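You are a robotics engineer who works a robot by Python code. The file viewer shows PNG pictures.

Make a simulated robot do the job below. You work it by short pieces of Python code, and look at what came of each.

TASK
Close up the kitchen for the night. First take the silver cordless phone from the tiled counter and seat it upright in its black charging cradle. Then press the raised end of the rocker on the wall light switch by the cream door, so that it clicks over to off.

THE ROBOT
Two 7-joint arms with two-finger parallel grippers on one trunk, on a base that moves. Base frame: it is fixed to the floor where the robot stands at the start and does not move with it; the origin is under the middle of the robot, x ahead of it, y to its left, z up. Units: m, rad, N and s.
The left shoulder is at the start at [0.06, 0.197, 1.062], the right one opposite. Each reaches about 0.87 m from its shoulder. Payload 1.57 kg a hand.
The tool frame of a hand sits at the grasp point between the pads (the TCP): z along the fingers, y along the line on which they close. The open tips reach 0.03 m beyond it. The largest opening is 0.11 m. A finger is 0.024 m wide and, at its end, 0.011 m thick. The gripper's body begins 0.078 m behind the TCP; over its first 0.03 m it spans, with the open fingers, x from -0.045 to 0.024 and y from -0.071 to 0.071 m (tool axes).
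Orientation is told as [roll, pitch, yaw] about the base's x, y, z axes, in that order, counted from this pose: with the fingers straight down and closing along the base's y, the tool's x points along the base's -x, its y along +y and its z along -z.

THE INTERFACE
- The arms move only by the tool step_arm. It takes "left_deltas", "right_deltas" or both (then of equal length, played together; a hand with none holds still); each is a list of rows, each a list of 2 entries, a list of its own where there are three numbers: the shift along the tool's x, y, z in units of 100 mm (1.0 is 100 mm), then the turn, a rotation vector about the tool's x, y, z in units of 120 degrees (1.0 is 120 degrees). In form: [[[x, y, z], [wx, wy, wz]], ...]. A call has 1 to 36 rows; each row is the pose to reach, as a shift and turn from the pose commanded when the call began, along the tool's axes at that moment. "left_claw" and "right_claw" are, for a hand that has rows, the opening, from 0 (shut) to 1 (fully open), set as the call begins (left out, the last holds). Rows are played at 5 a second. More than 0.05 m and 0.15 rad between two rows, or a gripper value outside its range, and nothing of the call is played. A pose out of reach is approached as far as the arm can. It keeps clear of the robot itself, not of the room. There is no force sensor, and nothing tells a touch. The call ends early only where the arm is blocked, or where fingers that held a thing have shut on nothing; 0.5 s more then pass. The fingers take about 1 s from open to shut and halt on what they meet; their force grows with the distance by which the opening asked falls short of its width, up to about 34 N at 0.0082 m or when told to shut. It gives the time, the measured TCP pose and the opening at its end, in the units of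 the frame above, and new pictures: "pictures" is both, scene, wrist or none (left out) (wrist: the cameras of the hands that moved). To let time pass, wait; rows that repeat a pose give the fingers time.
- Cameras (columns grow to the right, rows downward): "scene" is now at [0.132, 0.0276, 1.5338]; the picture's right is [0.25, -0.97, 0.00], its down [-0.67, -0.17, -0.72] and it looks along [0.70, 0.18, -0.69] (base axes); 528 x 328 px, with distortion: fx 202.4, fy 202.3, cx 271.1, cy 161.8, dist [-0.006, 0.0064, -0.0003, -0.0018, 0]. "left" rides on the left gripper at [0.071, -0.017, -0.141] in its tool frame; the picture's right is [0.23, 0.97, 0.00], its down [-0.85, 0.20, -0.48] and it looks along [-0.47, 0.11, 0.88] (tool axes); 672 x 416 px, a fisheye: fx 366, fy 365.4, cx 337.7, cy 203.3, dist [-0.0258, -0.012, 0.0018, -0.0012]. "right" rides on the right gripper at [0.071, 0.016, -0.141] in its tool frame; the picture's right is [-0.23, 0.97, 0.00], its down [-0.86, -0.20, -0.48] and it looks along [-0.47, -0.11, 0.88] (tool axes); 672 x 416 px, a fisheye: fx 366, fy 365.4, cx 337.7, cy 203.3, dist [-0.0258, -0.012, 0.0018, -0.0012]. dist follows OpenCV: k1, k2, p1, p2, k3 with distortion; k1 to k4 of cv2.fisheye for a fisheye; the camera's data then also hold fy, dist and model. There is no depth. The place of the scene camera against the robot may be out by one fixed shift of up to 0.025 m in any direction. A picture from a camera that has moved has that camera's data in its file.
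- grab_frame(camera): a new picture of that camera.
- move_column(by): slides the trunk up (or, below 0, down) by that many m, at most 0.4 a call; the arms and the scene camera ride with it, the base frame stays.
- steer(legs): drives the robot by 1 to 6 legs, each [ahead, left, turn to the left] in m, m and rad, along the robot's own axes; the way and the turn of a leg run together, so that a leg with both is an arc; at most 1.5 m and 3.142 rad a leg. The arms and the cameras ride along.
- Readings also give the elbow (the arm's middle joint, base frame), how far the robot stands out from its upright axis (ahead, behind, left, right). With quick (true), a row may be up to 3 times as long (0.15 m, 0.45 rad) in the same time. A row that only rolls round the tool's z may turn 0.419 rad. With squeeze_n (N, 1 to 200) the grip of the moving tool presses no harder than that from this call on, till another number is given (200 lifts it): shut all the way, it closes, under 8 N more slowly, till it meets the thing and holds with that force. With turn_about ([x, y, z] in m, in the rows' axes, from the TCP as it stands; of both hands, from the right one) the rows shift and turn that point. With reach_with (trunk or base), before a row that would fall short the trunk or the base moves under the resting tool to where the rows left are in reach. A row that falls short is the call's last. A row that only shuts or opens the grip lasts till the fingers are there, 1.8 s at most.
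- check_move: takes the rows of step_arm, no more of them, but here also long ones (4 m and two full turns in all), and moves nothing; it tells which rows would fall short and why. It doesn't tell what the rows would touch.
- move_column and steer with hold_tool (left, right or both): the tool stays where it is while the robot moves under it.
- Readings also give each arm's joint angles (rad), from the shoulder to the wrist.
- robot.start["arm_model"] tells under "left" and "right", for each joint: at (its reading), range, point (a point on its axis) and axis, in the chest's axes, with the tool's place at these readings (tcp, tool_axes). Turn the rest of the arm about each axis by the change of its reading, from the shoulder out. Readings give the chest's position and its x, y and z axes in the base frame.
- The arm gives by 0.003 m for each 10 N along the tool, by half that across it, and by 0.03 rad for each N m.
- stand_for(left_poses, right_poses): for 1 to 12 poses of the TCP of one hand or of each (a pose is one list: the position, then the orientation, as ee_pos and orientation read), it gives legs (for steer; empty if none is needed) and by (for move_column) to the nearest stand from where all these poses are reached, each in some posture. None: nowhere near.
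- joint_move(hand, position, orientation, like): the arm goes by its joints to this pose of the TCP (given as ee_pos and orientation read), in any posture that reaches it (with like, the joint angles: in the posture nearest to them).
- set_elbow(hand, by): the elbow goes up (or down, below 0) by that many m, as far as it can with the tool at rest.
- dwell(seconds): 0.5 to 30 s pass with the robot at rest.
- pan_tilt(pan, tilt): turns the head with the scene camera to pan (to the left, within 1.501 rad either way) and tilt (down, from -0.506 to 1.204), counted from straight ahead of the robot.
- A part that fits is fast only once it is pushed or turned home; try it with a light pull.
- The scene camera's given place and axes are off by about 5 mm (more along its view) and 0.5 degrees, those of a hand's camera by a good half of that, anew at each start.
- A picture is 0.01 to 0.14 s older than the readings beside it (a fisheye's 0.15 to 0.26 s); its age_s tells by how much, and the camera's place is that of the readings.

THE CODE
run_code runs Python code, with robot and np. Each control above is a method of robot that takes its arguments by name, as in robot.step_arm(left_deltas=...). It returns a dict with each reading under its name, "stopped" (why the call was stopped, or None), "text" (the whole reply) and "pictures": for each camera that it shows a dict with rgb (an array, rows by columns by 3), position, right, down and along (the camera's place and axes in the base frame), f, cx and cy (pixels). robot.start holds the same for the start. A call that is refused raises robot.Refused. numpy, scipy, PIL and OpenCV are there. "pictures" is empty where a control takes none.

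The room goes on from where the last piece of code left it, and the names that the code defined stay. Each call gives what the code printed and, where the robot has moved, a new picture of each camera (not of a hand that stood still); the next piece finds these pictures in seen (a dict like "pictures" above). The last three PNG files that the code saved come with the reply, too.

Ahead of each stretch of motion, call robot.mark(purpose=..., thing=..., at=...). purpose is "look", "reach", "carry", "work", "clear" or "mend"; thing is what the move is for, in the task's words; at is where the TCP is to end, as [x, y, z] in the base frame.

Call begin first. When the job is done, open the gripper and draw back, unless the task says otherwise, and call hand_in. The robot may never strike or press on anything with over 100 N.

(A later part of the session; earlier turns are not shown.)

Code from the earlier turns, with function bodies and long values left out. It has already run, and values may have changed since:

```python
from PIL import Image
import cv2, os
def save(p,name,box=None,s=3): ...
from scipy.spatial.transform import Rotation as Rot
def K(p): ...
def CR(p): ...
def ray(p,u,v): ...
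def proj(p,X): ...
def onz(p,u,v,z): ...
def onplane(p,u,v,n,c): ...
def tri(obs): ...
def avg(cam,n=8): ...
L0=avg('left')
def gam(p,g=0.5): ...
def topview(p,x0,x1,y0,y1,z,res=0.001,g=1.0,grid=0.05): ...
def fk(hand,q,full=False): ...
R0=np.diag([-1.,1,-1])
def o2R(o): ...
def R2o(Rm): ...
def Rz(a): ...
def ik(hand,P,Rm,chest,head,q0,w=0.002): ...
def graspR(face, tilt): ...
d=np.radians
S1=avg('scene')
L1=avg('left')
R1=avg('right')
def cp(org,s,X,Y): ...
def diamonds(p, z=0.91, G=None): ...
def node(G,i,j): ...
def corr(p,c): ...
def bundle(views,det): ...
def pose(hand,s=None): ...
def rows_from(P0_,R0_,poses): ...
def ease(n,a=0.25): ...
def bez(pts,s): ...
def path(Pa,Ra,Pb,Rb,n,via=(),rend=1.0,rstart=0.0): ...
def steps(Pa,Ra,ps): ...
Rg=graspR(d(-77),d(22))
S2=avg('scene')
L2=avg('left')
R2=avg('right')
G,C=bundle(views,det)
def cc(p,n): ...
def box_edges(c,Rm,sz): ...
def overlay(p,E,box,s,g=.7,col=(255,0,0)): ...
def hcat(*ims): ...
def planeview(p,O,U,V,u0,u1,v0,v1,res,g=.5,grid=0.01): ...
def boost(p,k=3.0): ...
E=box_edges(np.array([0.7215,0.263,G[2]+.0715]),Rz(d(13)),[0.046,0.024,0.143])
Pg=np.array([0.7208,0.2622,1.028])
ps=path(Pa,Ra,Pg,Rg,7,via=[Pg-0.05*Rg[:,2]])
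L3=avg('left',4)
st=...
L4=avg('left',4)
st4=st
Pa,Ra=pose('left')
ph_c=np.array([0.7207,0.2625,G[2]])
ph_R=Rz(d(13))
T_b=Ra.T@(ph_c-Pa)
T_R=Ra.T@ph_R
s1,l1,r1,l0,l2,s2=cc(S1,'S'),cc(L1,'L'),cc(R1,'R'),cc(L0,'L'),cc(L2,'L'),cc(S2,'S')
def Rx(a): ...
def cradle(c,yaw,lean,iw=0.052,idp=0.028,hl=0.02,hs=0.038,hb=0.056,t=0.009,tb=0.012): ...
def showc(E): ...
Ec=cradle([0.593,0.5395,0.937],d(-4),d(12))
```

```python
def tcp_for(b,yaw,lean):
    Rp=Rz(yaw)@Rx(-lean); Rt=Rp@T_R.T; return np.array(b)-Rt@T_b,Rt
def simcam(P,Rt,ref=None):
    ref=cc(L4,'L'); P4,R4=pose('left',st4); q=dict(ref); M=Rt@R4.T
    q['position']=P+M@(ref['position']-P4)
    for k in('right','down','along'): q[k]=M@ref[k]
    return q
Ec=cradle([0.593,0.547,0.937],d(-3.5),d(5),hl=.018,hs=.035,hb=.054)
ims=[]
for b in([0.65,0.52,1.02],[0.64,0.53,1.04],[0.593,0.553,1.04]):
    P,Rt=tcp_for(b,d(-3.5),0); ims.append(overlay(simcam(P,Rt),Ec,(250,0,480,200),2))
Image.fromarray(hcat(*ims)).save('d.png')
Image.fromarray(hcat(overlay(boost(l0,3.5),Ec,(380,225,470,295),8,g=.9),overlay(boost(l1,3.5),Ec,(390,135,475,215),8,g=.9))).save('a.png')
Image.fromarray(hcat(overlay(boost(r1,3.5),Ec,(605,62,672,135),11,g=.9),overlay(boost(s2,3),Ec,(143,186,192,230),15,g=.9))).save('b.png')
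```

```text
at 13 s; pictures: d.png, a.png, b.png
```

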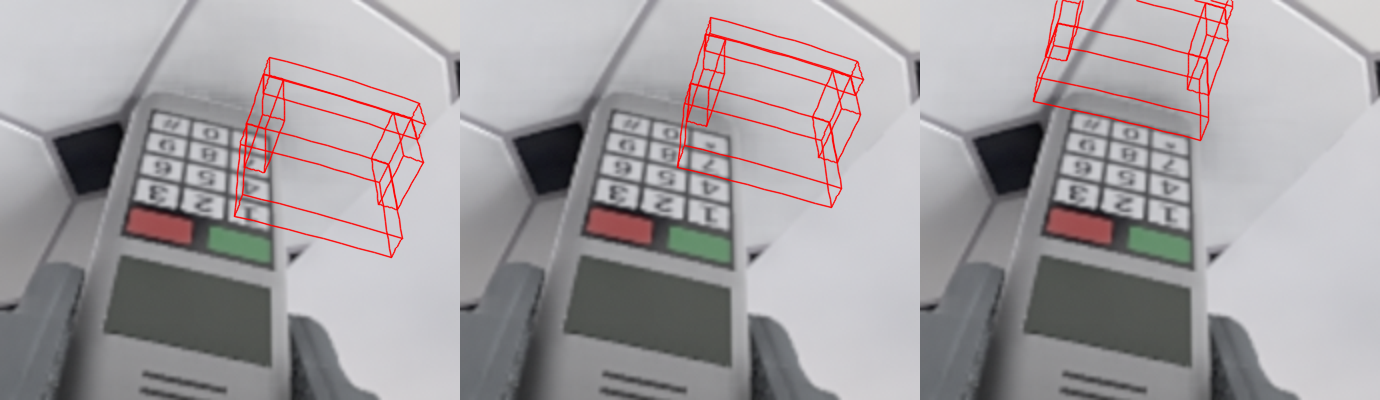

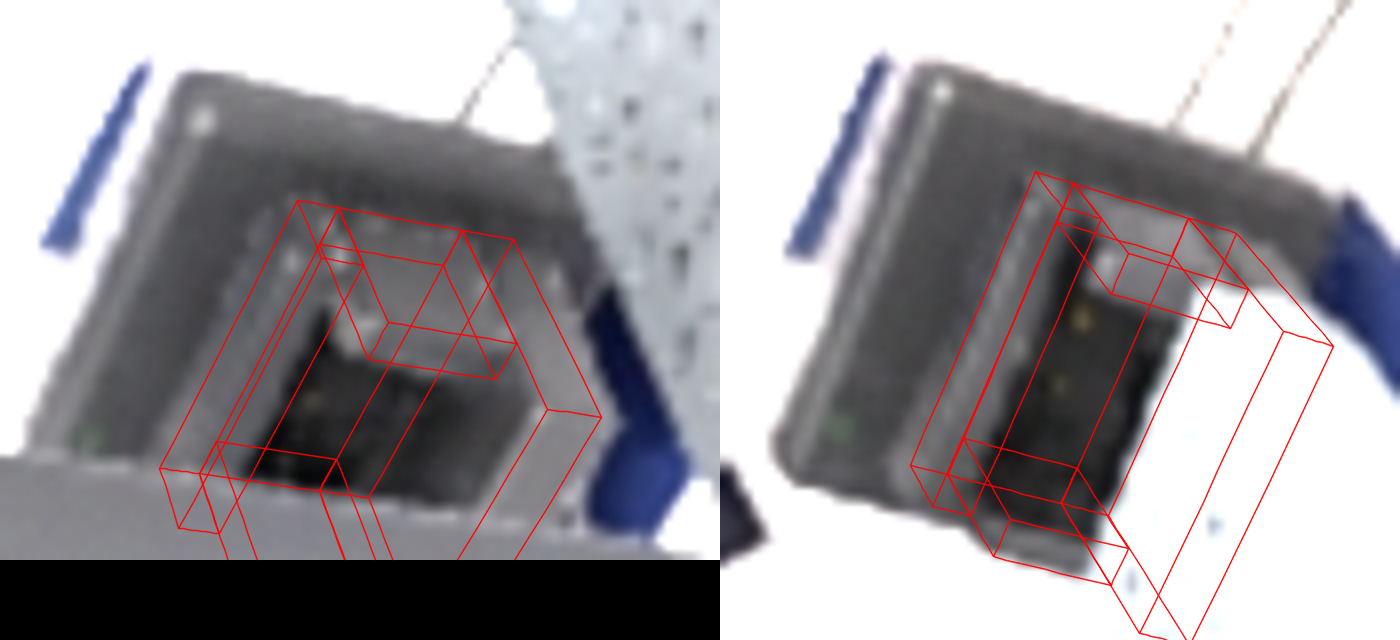

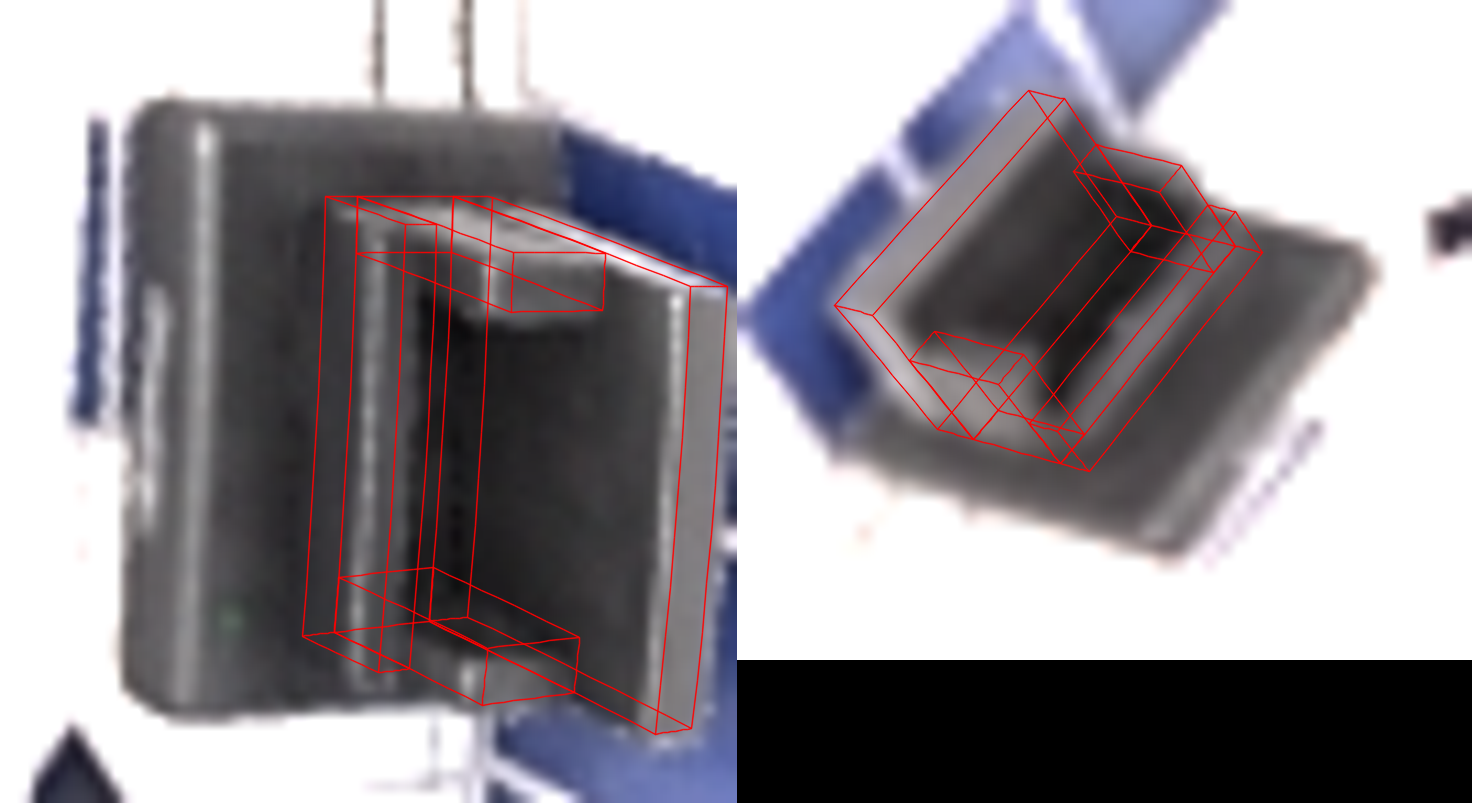

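```python
Pa,Ra=pose('left')
Pb,Rb=tcp_for([0.648,0.53,1.035],d(-3.5),0)
ps=path(Pa,Ra,Pb,Rb,14,via=[Pa+[0,0,0.11],Pb+[0.04,-0.08,0]],rstart=0.1); print(steps(Pa,Ra,ps))
rows=rows_from(Pa,Ra,ps); c=robot.check_move(left_deltas=rows)['text']; print(c)
assert 'every row' in c
robot.mark(purpose="carry",thing="silver cordless phone",at=tcp_for([0.593,0.548,0.937],d(-3.5),0)[0].tolist())
st=robot.step_arm(left_deltas=rows); print(st['text'])
L5=avg('left');S5=avg('scene');st5=st
l5=cc(L5,'L')
Ec=cradle([0.593,0.547,0.937],d(-3.5),d(0),idp=.032,hl=.018,hs=.035,hb=.054)
Image.fromarray(overlay(boost(l5,3),[],(300,0,490,150),7,g=.9)).save('a.png')
Image.fromarray(overlay(boost(l5,3),Ec,(300,0,490,150),7,g=.9)).save('b.png')
```

```text
(np.float64(0.032656181406938066), 0.027930166485532995)
every row is in reach
t: 17.1
left_ee_pos: [0.6485, 0.5293, 1.148]
left_orientation: [0.001, -0.375, 1.502]
left_width: 0.0468
left_joint angles: [0.36, 0.637, -0.215, 1.103, -0.197, 1.206, 1.035]
left_elbow: [0.3742, 0.2809, 1.3917]
right_ee_pos: [0.4593, -0.2098, 1.2413]
right_orientation: [-0.002, 0.001, 0.001]
right_width: 0.1098
right_joint angles: [0.138, -0.215, 0.07, 1.85, 0.014, 1.504, -0.07]
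right_elbow: [0.1455, -0.1904, 1.4713]
left joints allow a turn about the tool's z of: [4.363, -2.443]
trunk travel left (down, up): [-0.656, 0.334]
robot x, y, heading: [0.1185, -0.0008, -0.002]
stands out: [0.587, 0.308, 0.553, 0.282]
chest position: [0.1194, 0.0012, 1.1595]
chest axes: [[1.0, 0.0016, -0.0019], [-0.0016, 1.0, -0.0011], [0.0019, 0.0011, 1.0]]
head pan, tilt: [0.253, 0.759]
at 17 s; pictures: scene, left, a.png, b.png
```

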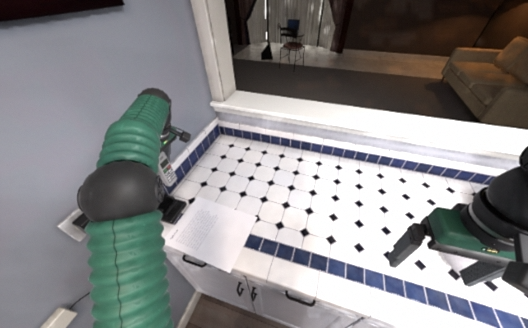

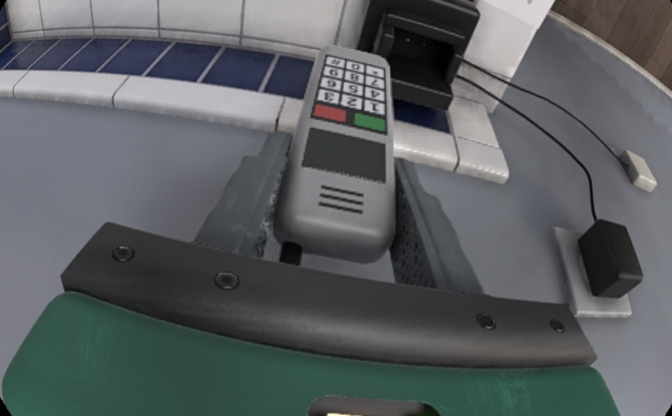

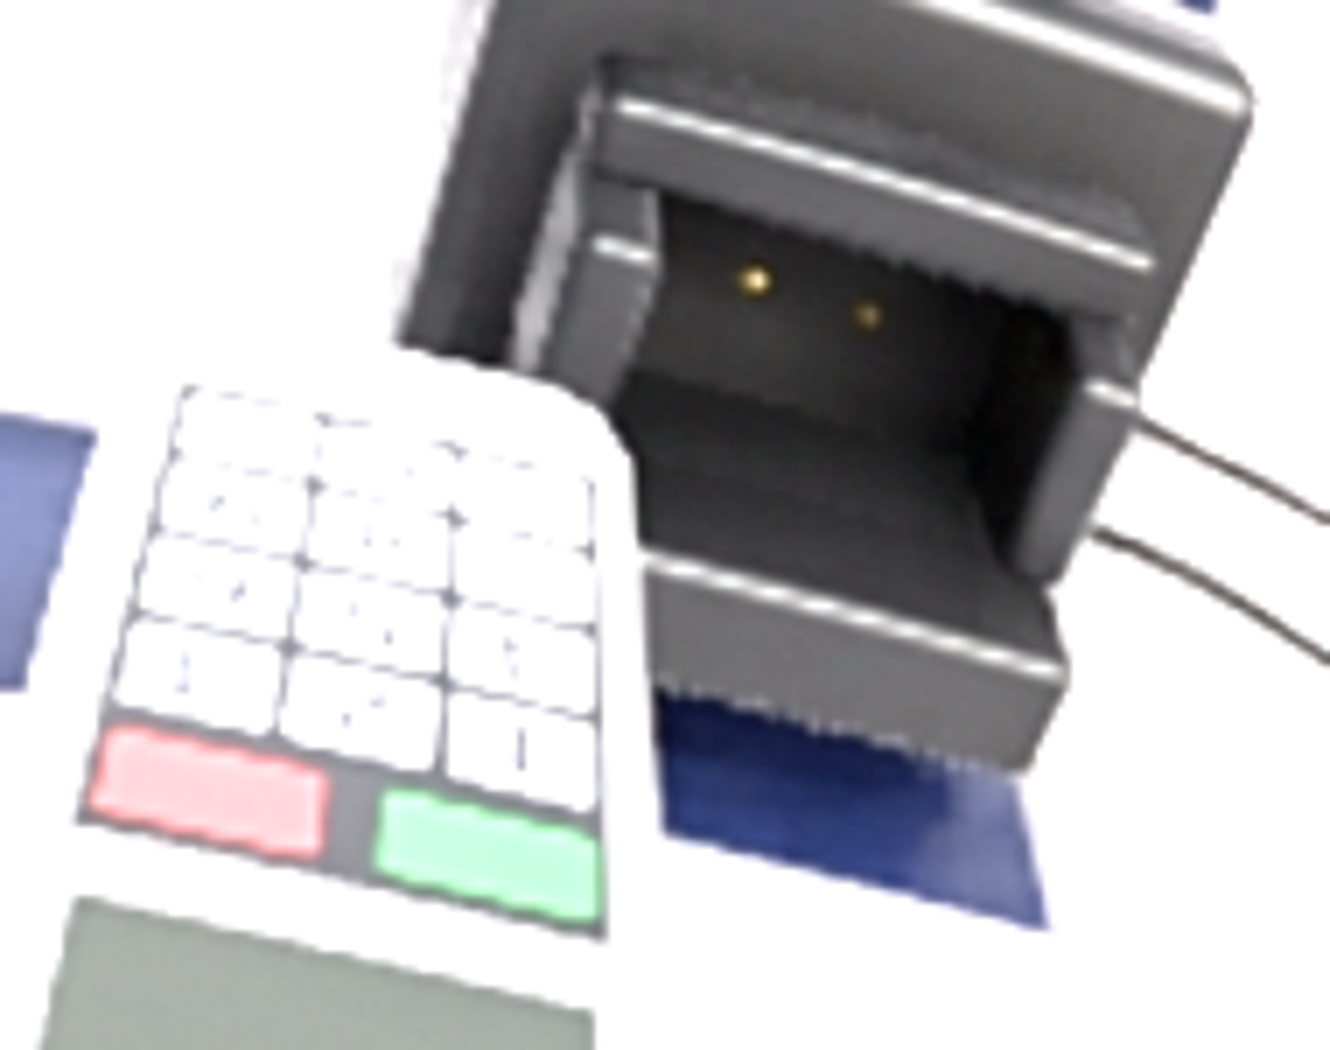

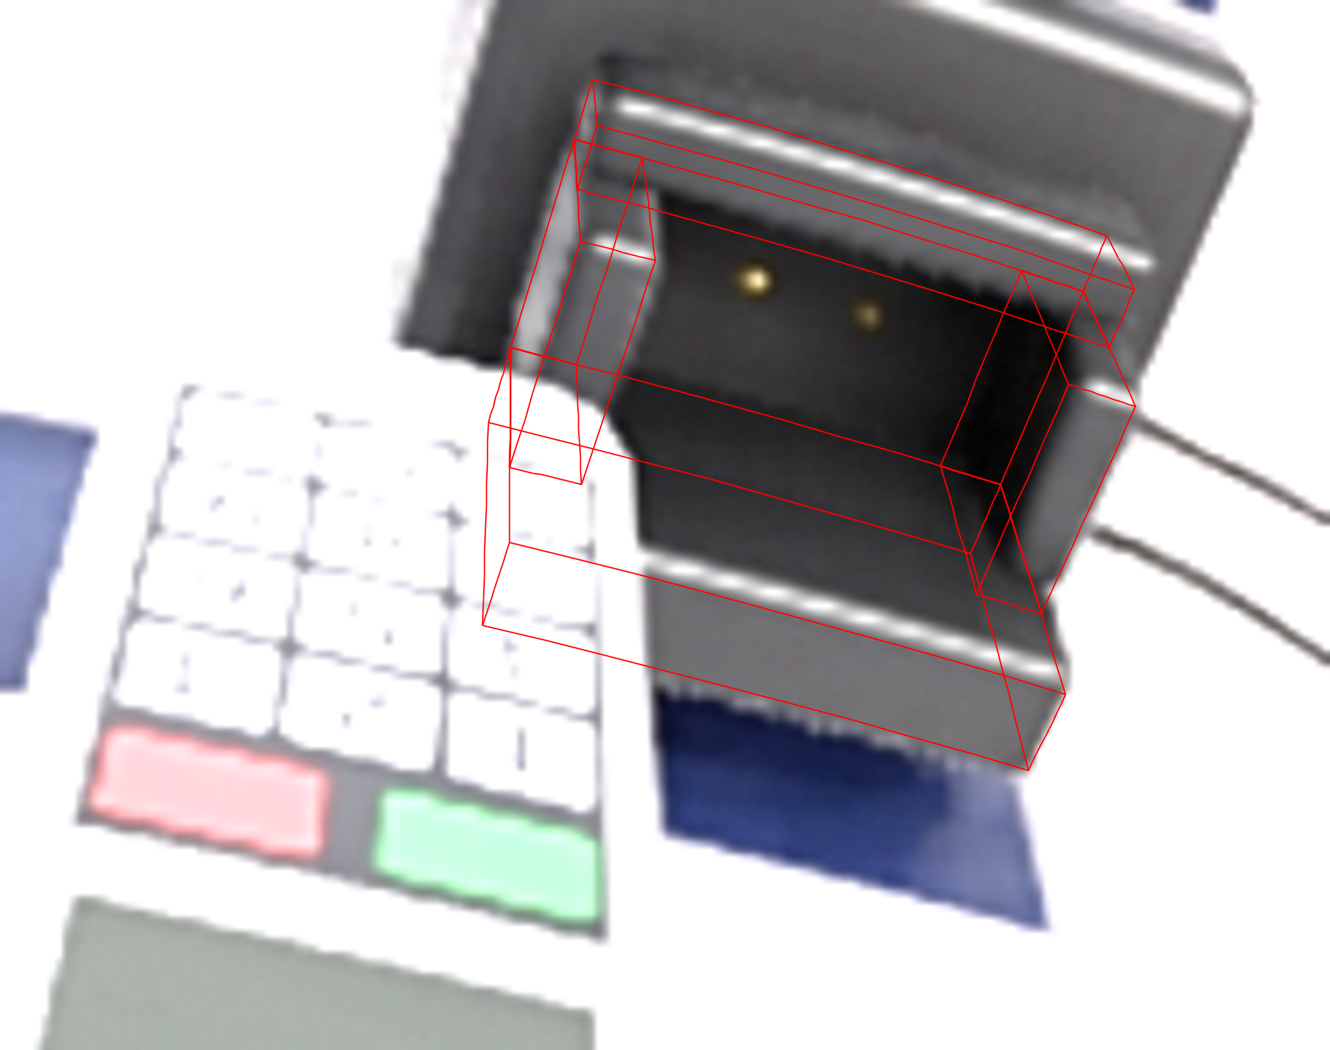

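```python
o5=((300,0),7)
print('pin near',tri([(l5,*cp(*o5,868,315)),(l1,*cp((390,135),8,362,318))]))
print('pin far',tri([(l5,*cp(*o5,755,280)),(l1,*cp((390,135),8,340,385)),(l0,*cp((380,225),8,312,398))]))
print('back top near',tri([(l5,*cp(*o5,1058,670)),(r1,*cp((605,62),11,678,298)),(l0,*cp((380,225),8,541,414))]))
print('lip near',tri([(l5,*cp(*o5,1148,264)),(r1,*cp((605,62),11,378,232)),(l0,*cp((380,225),8,292,258))]))
print('side near',tri([(l5,*cp(*o5,1110,393)),(r1,*cp((605,62),11,490,285)),(l1,*cp((390,135),8,382,272))]))
print('side far',tri([(l5,*cp(*o5,623,249)),(r1,*cp((605,62),11,468,685))]))
for z in (.934,.937):
    print(z,'pins',onz(l5,*cp(*o5,868,315),z),onz(l5,*cp(*o5,755,280),z),'floor/back',onz(l5,*cp(*o5,660,372),z),onz(l5,*cp(*o5,950,455),z))
Image.fromarray(hcat(*[planeview(boost(l5),[0,0,z],[1,0,0],[0,1,0],0.535,0.65,0.49,0.60,0.00025,g=.9) for z in (.937,.954,.970)])).save('a.png')
# phone face from two views
o3=((250,40),4); l3=cc(L3,'L'); r2=cc(R2,'R')
for a,b,c_ in(((252,355),(250,368),(880-560,450)),((555,422),(530,432),(890-560,325)),((556,580),(525,552),(952-560,380)),((220,512),(223,487),(942-560,505))):
    print('display',tri([(l3,*cp(*o3,*a)),(l2,*cp((285,30),6,*b)),(r2,*cp((605,165),8,*c_))]))
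```

```text
pin near (array([0.5845, 0.5451, 0.9398]), array([0.0015, 0.0015]))
pin far (array([0.6002, 0.5446, 0.9416]), array([0.0028, 0.002 , 0.001 ]))
back top near (array([0.5605, 0.565 , 0.9893]), array([0.0017, 0.0006, 0.002 ]))
lip near (array([0.5571, 0.5204, 0.958 ]), array([0.0011, 0.0005, 0.0014]))
side near (array([0.5618, 0.5326, 0.9737]), array([0.0011, 0.0007, 0.0016]))
side far (array([0.6225, 0.5272, 0.9757]), array([0.0001, 0.0001]))
0.934 pins [0.5833 0.5459 0.934 ] [0.5992 0.5447 0.934 ] floor/back [0.6083 0.5614 0.934 ] [0.5663 0.564  0.934 ]
0.937 pins [0.584  0.5447 0.937 ] [0.5998 0.5434 0.937 ] floor/back [0.6088 0.56   0.937 ] [0.5672 0.5626 0.937 ]
display (array([0.7395, 0.2516, 1.0101]), array([0.0003, 0.0004, 0.0003]))
display (array([0.7067, 0.244 , 1.0104]), array([0.0003, 0.0007, 0.0009]))
display (array([0.7067, 0.2444, 1.0333]), array([0.    , 0.0006, 0.0005]))
display (array([0.7392, 0.2525, 1.0331]), array([0.0003, 0.0005, 0.0002]))
at 17 s; pictures: a.png
```

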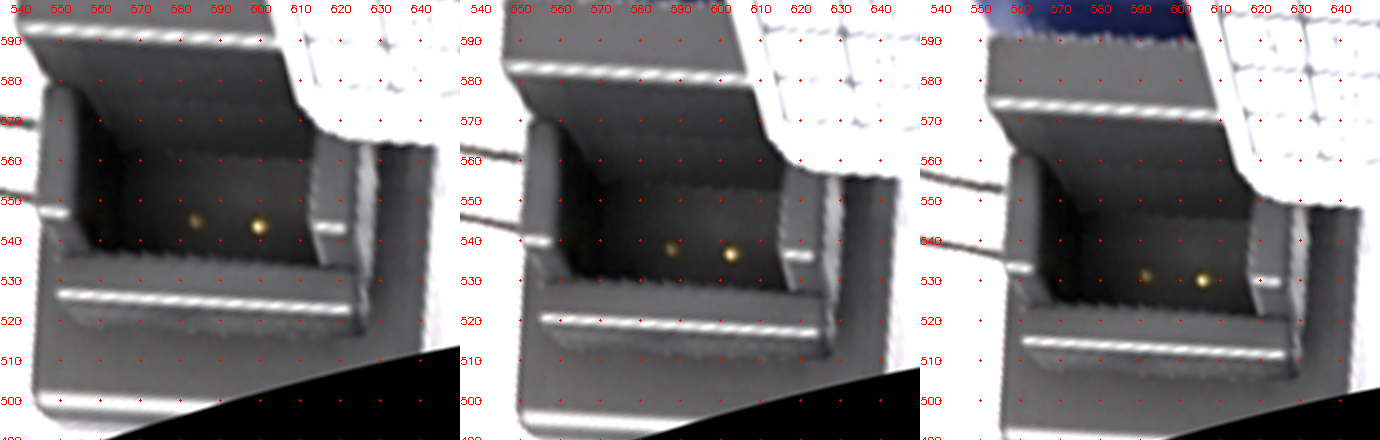

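```python
P4,R4=pose('left',st4)
T_b=R4.T@(np.array([0.7200,0.2612,G[2]])-P4)
pk=np.array([0.592,0.5445,0.937]); yw=d(-3.0)
Pa,Ra=pose('left'); Pb,Rb=tcp_for([pk[0],pk[1],0.984],yw,0)
ps=path(Pa,Ra,Pb,Rb,7,via=[Pb+[0,0,0.05]])
st=robot.step_arm(left_deltas=rows_from(Pa,Ra,ps)); print(st['stopped'],Pb,R2o(Rb),st['left_ee_pos'],st['left_orientation'],st['left_width'])
L6=avg('left');st6=st;l6=cc(L6,'L')
Pa,Ra=pose('left'); print('bottom',Pa+Ra@T_b)
Ec=cradle(pk,yw,0,iw=.054,idp=.034,hl=.021,hs=.037,hb=.053,t=.008,tb=.016)
Rp=Ra@T_R; Ep=box_edges(Pa+Ra@T_b+Rp[:,2]*.0715,Rp,[.047,.027,.143])
Image.fromarray(hcat(overlay(boost(l6,2),[],(280,0,430,130),5,g=.8),overlay(boost(l6,2),Ec+Ep,(280,0,430,130),5,g=.8))).save('a.png')
Image.fromarray(hcat(*[planeview(boost(l6,2),[0,0,z],[1,0,0],[0,1,0],0.535,0.65,0.49,0.60,0.00025,g=.8) for z in (.937,.958,.975)])).save('b.png')
Image.fromarray(hcat(*[planeview(boost(l5,2),[0,0,z],[1,0,0],[0,1,0],0.535,0.65,0.49,0.60,0.00025,g=.8) for z in (.937,.958,.975)])).save('c.png')
```

```text
None [0.5915 0.5457 1.0982] [-0.001  -0.385   1.5187] [0.5914, 0.5459, 1.0985] [-0.002, -0.387, 1.522] 0.0468
bottom [0.592  0.5449 0.9843]
at 19 s; pictures: scene, left, a.png, b.png, c.png
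```

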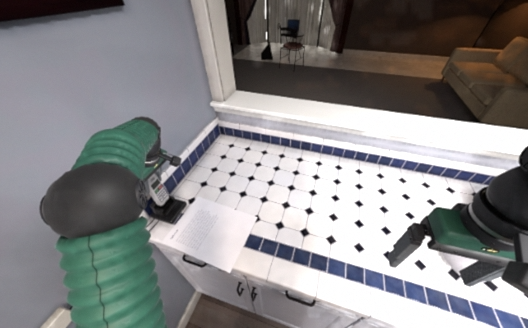

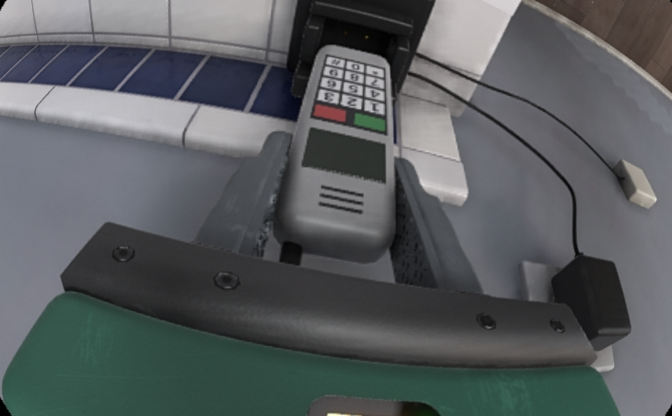

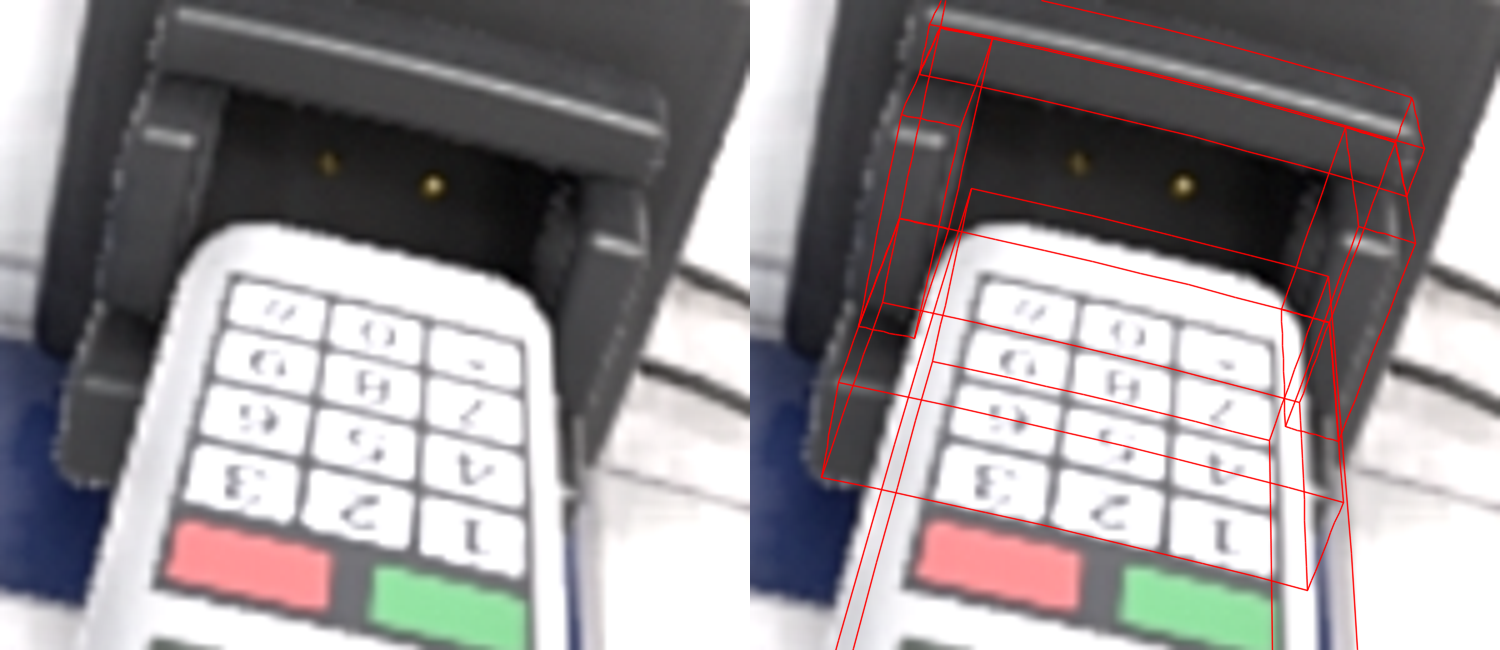

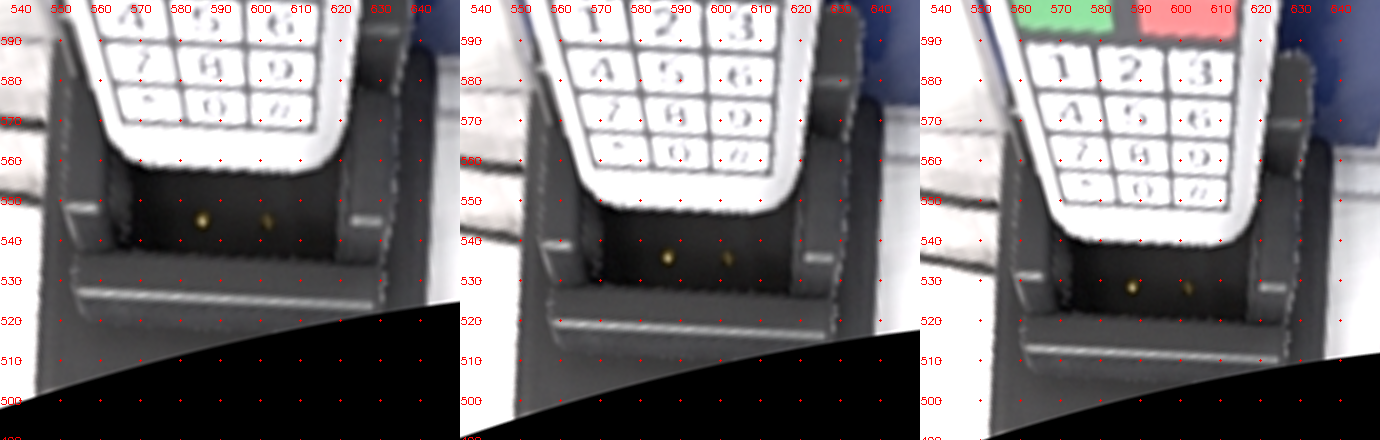

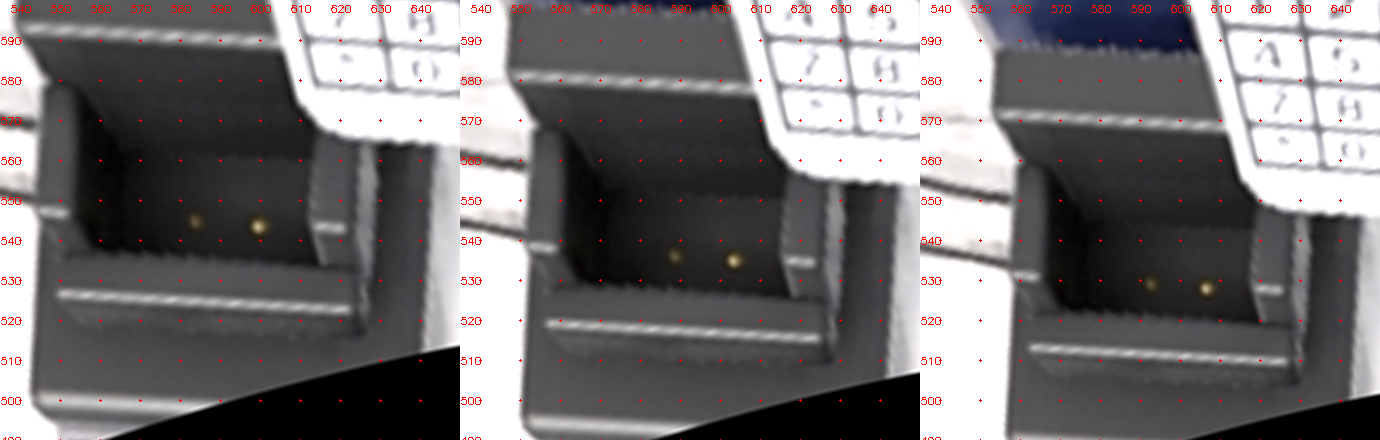

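```python
Pcmd,Rcmd=Pb,Rb
Pb,Rb=tcp_for([0.5928,0.5443,0.9385],yw,0)
ps=path(Pcmd,Rcmd,Pb,Rb,9,via=[Pb+[0,0,0.035],Pb+[0,0,0.006]])
st=robot.step_arm(left_deltas=rows_from(Pcmd,Rcmd,ps)); print(st['stopped'],Pb,R2o(Rb),st['left_ee_pos'],st['left_orientation'],st['left_width'])
L7=avg('left');st7=st;l7=cc(L7,'L');S7=avg('scene')
Pa,Ra=pose('left'); print('bottom',Pa+Ra@T_b)
Rp=Ra@T_R; Ep=box_edges(Pa+Ra@T_b+Rp[:,2]*.0715,Rp,[.047,.027,.143])
Image.fromarray(hcat(overlay(boost(l7,2),[],(280,0,430,130),5,g=.8),overlay(boost(l7,2),Ec+Ep,(280,0,430,130),5,g=.8))).save('a.png')
save(gam(S7,.6),'b.png',box=(130,165,200,235),s=12)
def shift(A,B,box):
    a=A['f32'].mean(2)[box[1]:box[3],box[0]:box[2]];b=B['f32'].mean(2)[box[1]:box[3],box[0]:box[2]]
    w=np.eye(2,3,dtype=np.float32); cv2.findTransformECC(a,b,w,cv2.MOTION_TRANSLATION); return w[:,2]
print(shift(L6,L7,(322,58,386,130)),shift(L6,L7,(305,150,388,220)))
```

```text
None [0.5923 0.5455 1.0527] [-0.001  -0.385   1.5187] [0.5924, 0.5465, 1.0522] [-0.002, -0.387, 1.522] 0.0468
bottom [0.593  0.5455 0.938 ]
[-0.0016  0.1517] [-0.0361 -0.0134]
at 21 s; pictures: scene, left, a.png, b.png
```

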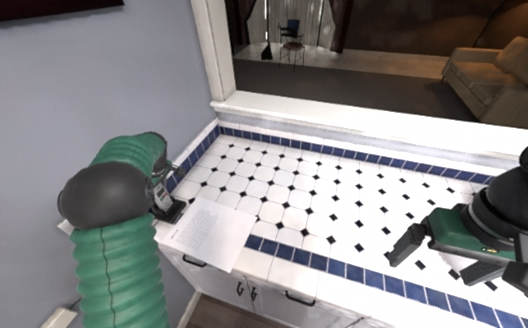

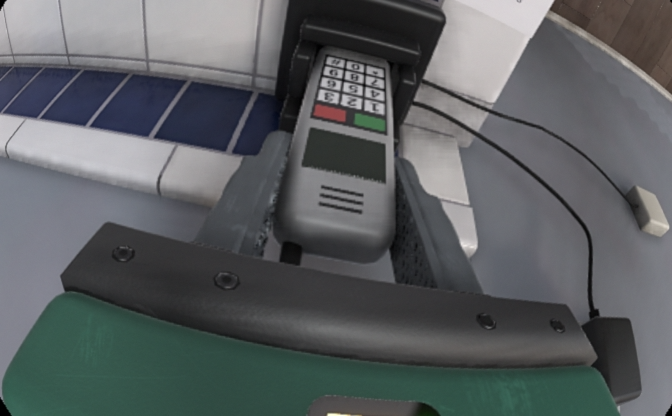

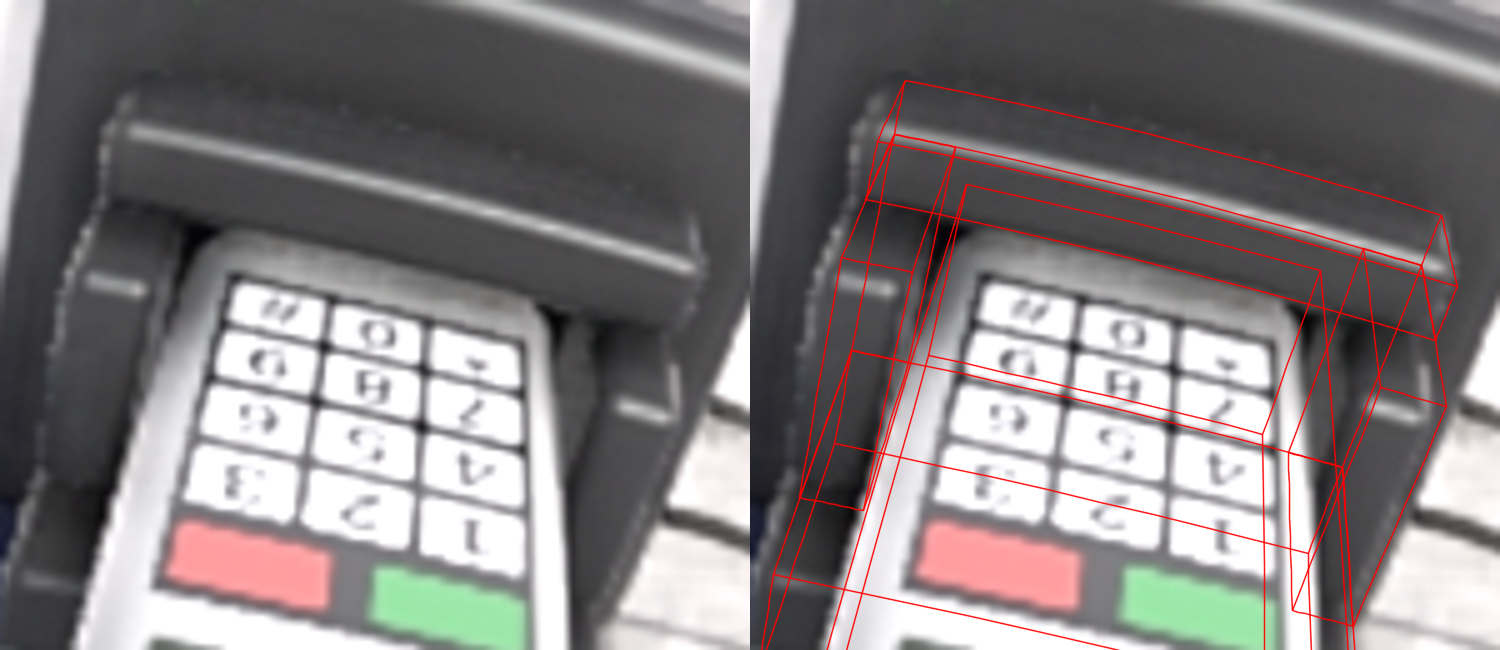

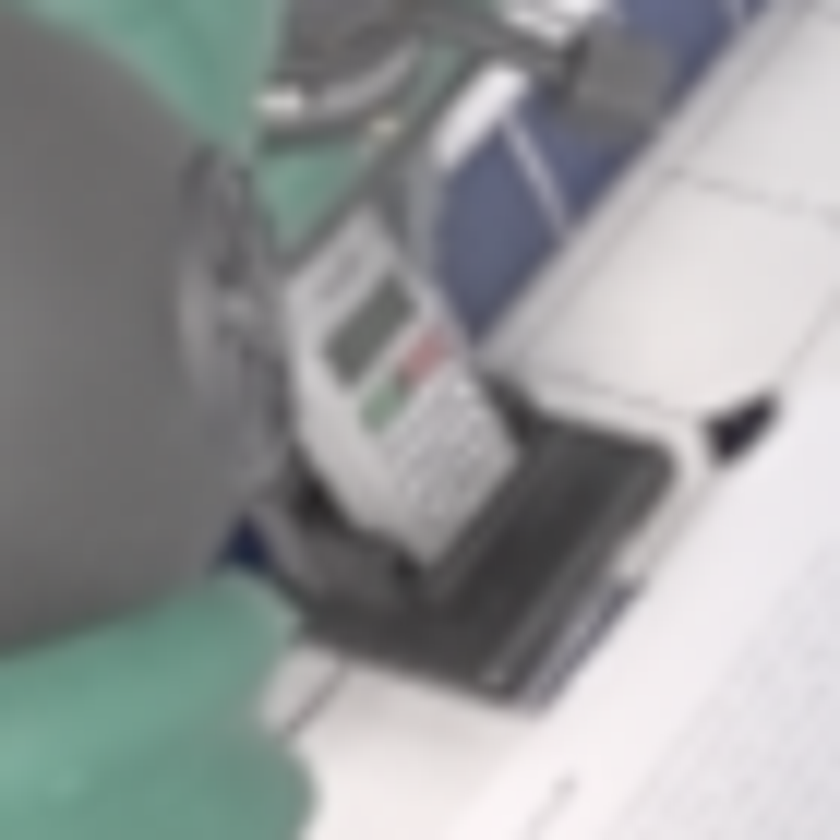

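```python
Pcmd,Rcmd=Pb,Rb
Pb=Pcmd+[0,0,-0.0035]
st=robot.step_arm(left_deltas=rows_from(Pcmd,Rcmd,path(Pcmd,Rcmd,Pb,Rb,2))); print(st['stopped'],Pb,R2o(Rb),st['left_ee_pos'],st['left_orientation'],st['left_width'])
L8=avg('left');st8=st;l8=cc(L8,'L');S8=avg('scene')
Pa,Ra=pose('left'); print('bottom',Pa+Ra@T_b)
Image.fromarray(hcat(overlay(boost(l7,2),[],(280,0,430,130),5,g=.8),overlay(boost(l8,2),[],(280,0,430,130),5,g=.8))).save('a.png')
save(gam(S8,.6),'b.png',box=(130,165,200,235),s=12)
print(shift(L7,L8,(322,58,386,130)),shift(L7,L8,(305,150,388,220)),shift(L7,L8,(395,0,460,110)))
```

```text
None [0.5923 0.5455 1.0492] [-0.001  -0.385   1.5187] [0.5933, 0.5465, 1.0527] [-0.001, -0.389, 1.522] 0.0468
bottom [0.5938 0.5458 0.9385]
[-0.0045  0.0234] [-0.0166  0.0218] [0.9752 0.6488]
at 22 s; pictures: scene, a.png, b.png
```

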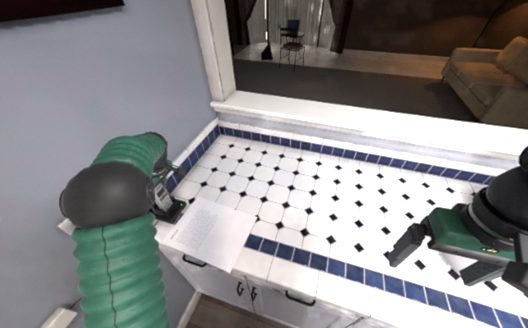

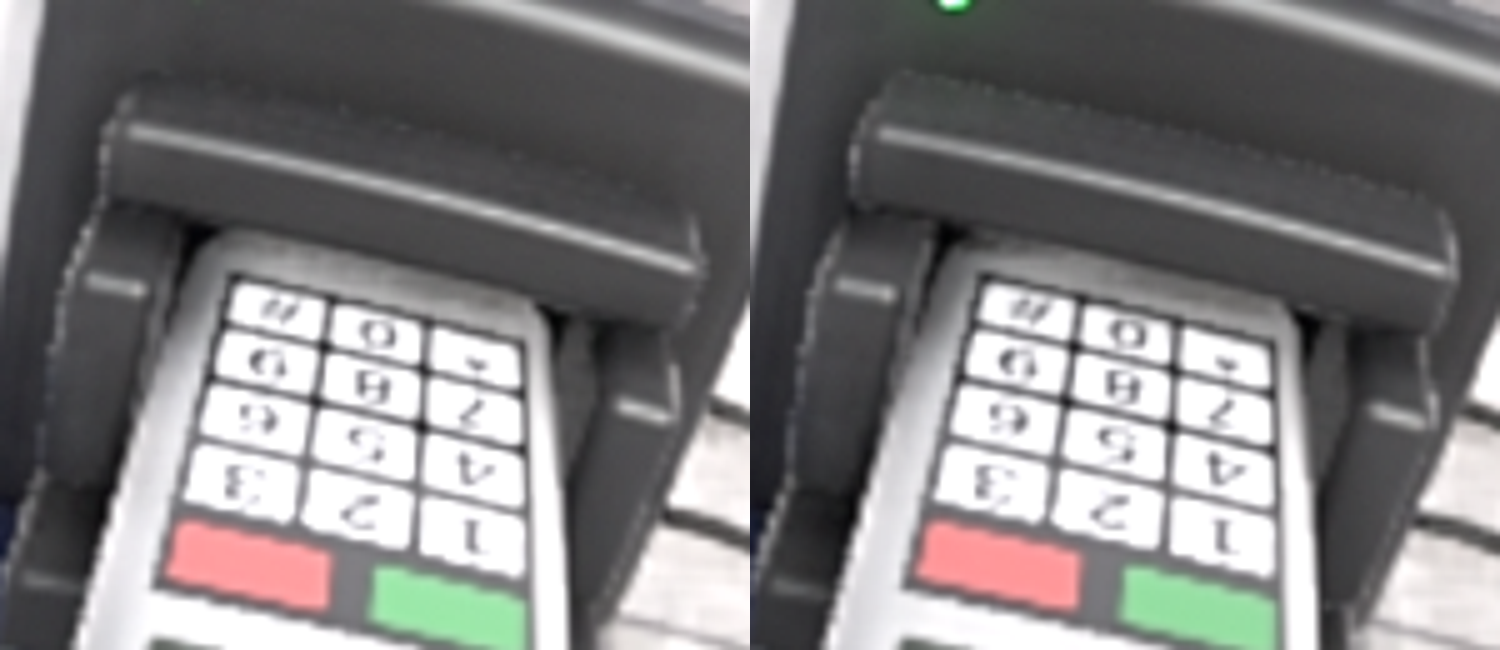

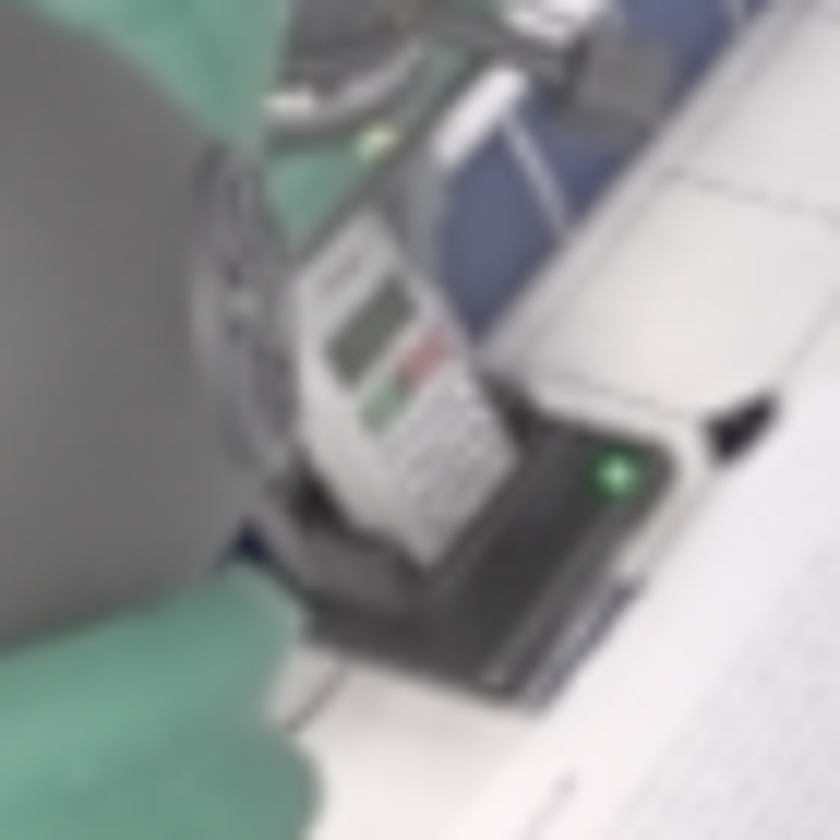

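```python
Wn=Rz(-0.0496)[:,1]; Wu=Rz(-0.0496)[:,0]
Wc=Wn@np.array([0.37,0.622,0])
Image.fromarray(hcat(planeview(l2,Wn*Wc,Wu,[0,0,1],-1.2,0.6,0,1.6,0.003,g=.8,grid=0.2),planeview(cc(L4,'L'),Wn*Wc,Wu,[0,0,1],-1.2,0.6,0,1.6,0.003,g=.8,grid=0.2))).save('a.png')
save(gam(L2,.8),'b.png',box=(540,150,672,416),s=4)
print(onz(l2,617,225,0))
```

```text
[-1.4359  0.7484  0.    ]
at 22 s; pictures: a.png, b.png
```

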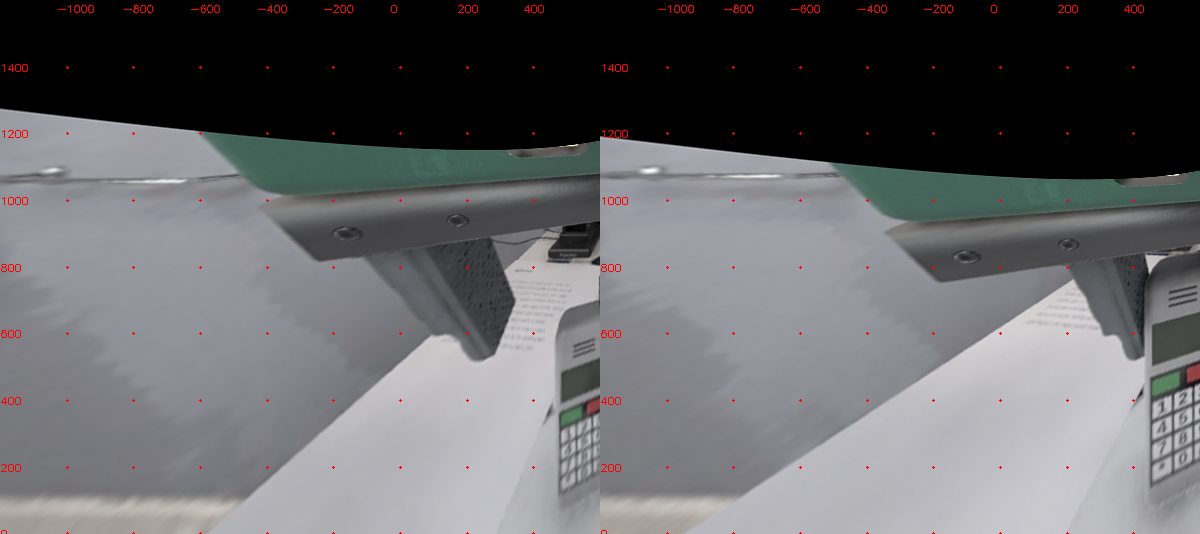

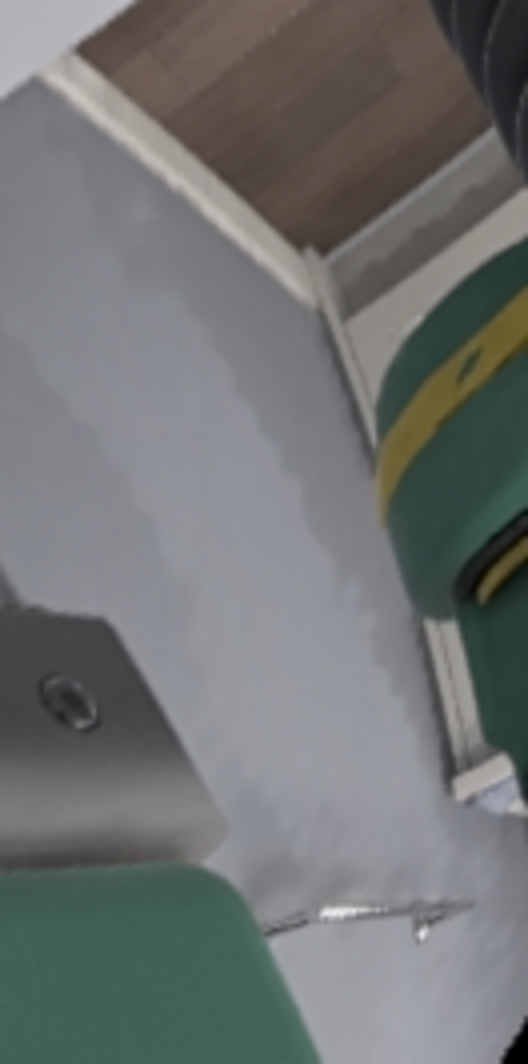

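```python
Pcmd,Rcmd=Pb,Rb
Pb=np.array([0.46,0.23,1.22]); Rb=R0.copy()
ps=path(Pcmd,Rcmd,Pb,Rb,20,via=[Pcmd-0.12*Rcmd[:,2],Pcmd-0.22*Rcmd[:,2]],rstart=0.33); print(steps(Pcmd,Rcmd,ps))
n=20
while steps(Pcmd,Rcmd,ps)[1]>0.145:
    n+=1; ps=path(Pcmd,Rcmd,Pb,Rb,n,via=[Pcmd-0.12*Rcmd[:,2],Pcmd-0.22*Rcmd[:,2]],rstart=0.33)
print(n,np.array([Rcmd.T@(p-Pcmd) for p,_ in ps[:10]]))
rows=rows_from(Pcmd,Rcmd,ps); c=robot.check_move(left_deltas=rows)['text']; print(c); assert 'every row' in c
robot.mark(purpose="clear",thing="silver cordless phone",at=Pb.tolist())
st=robot.step_arm(left_deltas=[[[0,0,0],[0,0,0]]],left_claw=0.8); print(st['left_width'])
assert st['left_width']>0.075
st=robot.step_arm(left_deltas=rows); print(st['text'])
S9=avg('scene');L9=avg('left')
Image.fromarray(hcat(overlay(S9,[],(125,160,200,235),8,g=.7),overlay(L9,[],(420,150,620,330),4,g=.7))).save('a.png')
```

```text
(np.float64(0.03558998638469146), 0.14200091259154243)
20 [[ 0.      0.     -0.0035]
 [ 0.      0.     -0.0134]
 [ 0.0001  0.0001 -0.0286]
 [ 0.0006  0.0003 -0.0474]
 [ 0.0017  0.0009 -0.0678]
 [ 0.0039  0.0019 -0.0879]
 [ 0.0075  0.0037 -0.1075]
 [ 0.0127  0.0063 -0.1265]
 [ 0.0199  0.0098 -0.1449]
 [ 0.0294  0.0145 -0.1626]]
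every row is in reach
0.0874
t: 27.7
left_ee_pos: [0.4626, 0.2297, 1.2182]
left_orientation: [0.007, 0.0, 0.01]
left_width: 0.0874
left_joint angles: [0.147, -0.195, 0.037, 1.913, 0.0, 1.422, -0.105]
left_elbow: [0.1506, 0.1917, 1.4746]
right_ee_pos: [0.4595, -0.212, 1.2425]
right_orientation: [-0.002, 0.001, 0.001]
right_width: 0.1098
right_joint angles: [0.138, -0.211, 0.07, 1.848, 0.014, 1.504, -0.07]
right_elbow: [0.1488, -0.1871, 1.4725]
left joints allow a turn about the tool's z of: [2.967, -3.142]
trunk travel left (down, up): [-0.656, 0.334]
robot x, y, heading: [0.1185, -0.0008, -0.002]
stands out: [0.391, 0.308, 0.288, 0.283]
chest position: [0.1189, 0.001, 1.1595]
chest axes: [[1.0, 0.0016, -0.0011], [-0.0016, 1.0, -0.0001], [0.0011, 0.0001, 1.0]]
head pan, tilt: [0.255, 0.759]
at 28 s; pictures: scene, left, a.png
```

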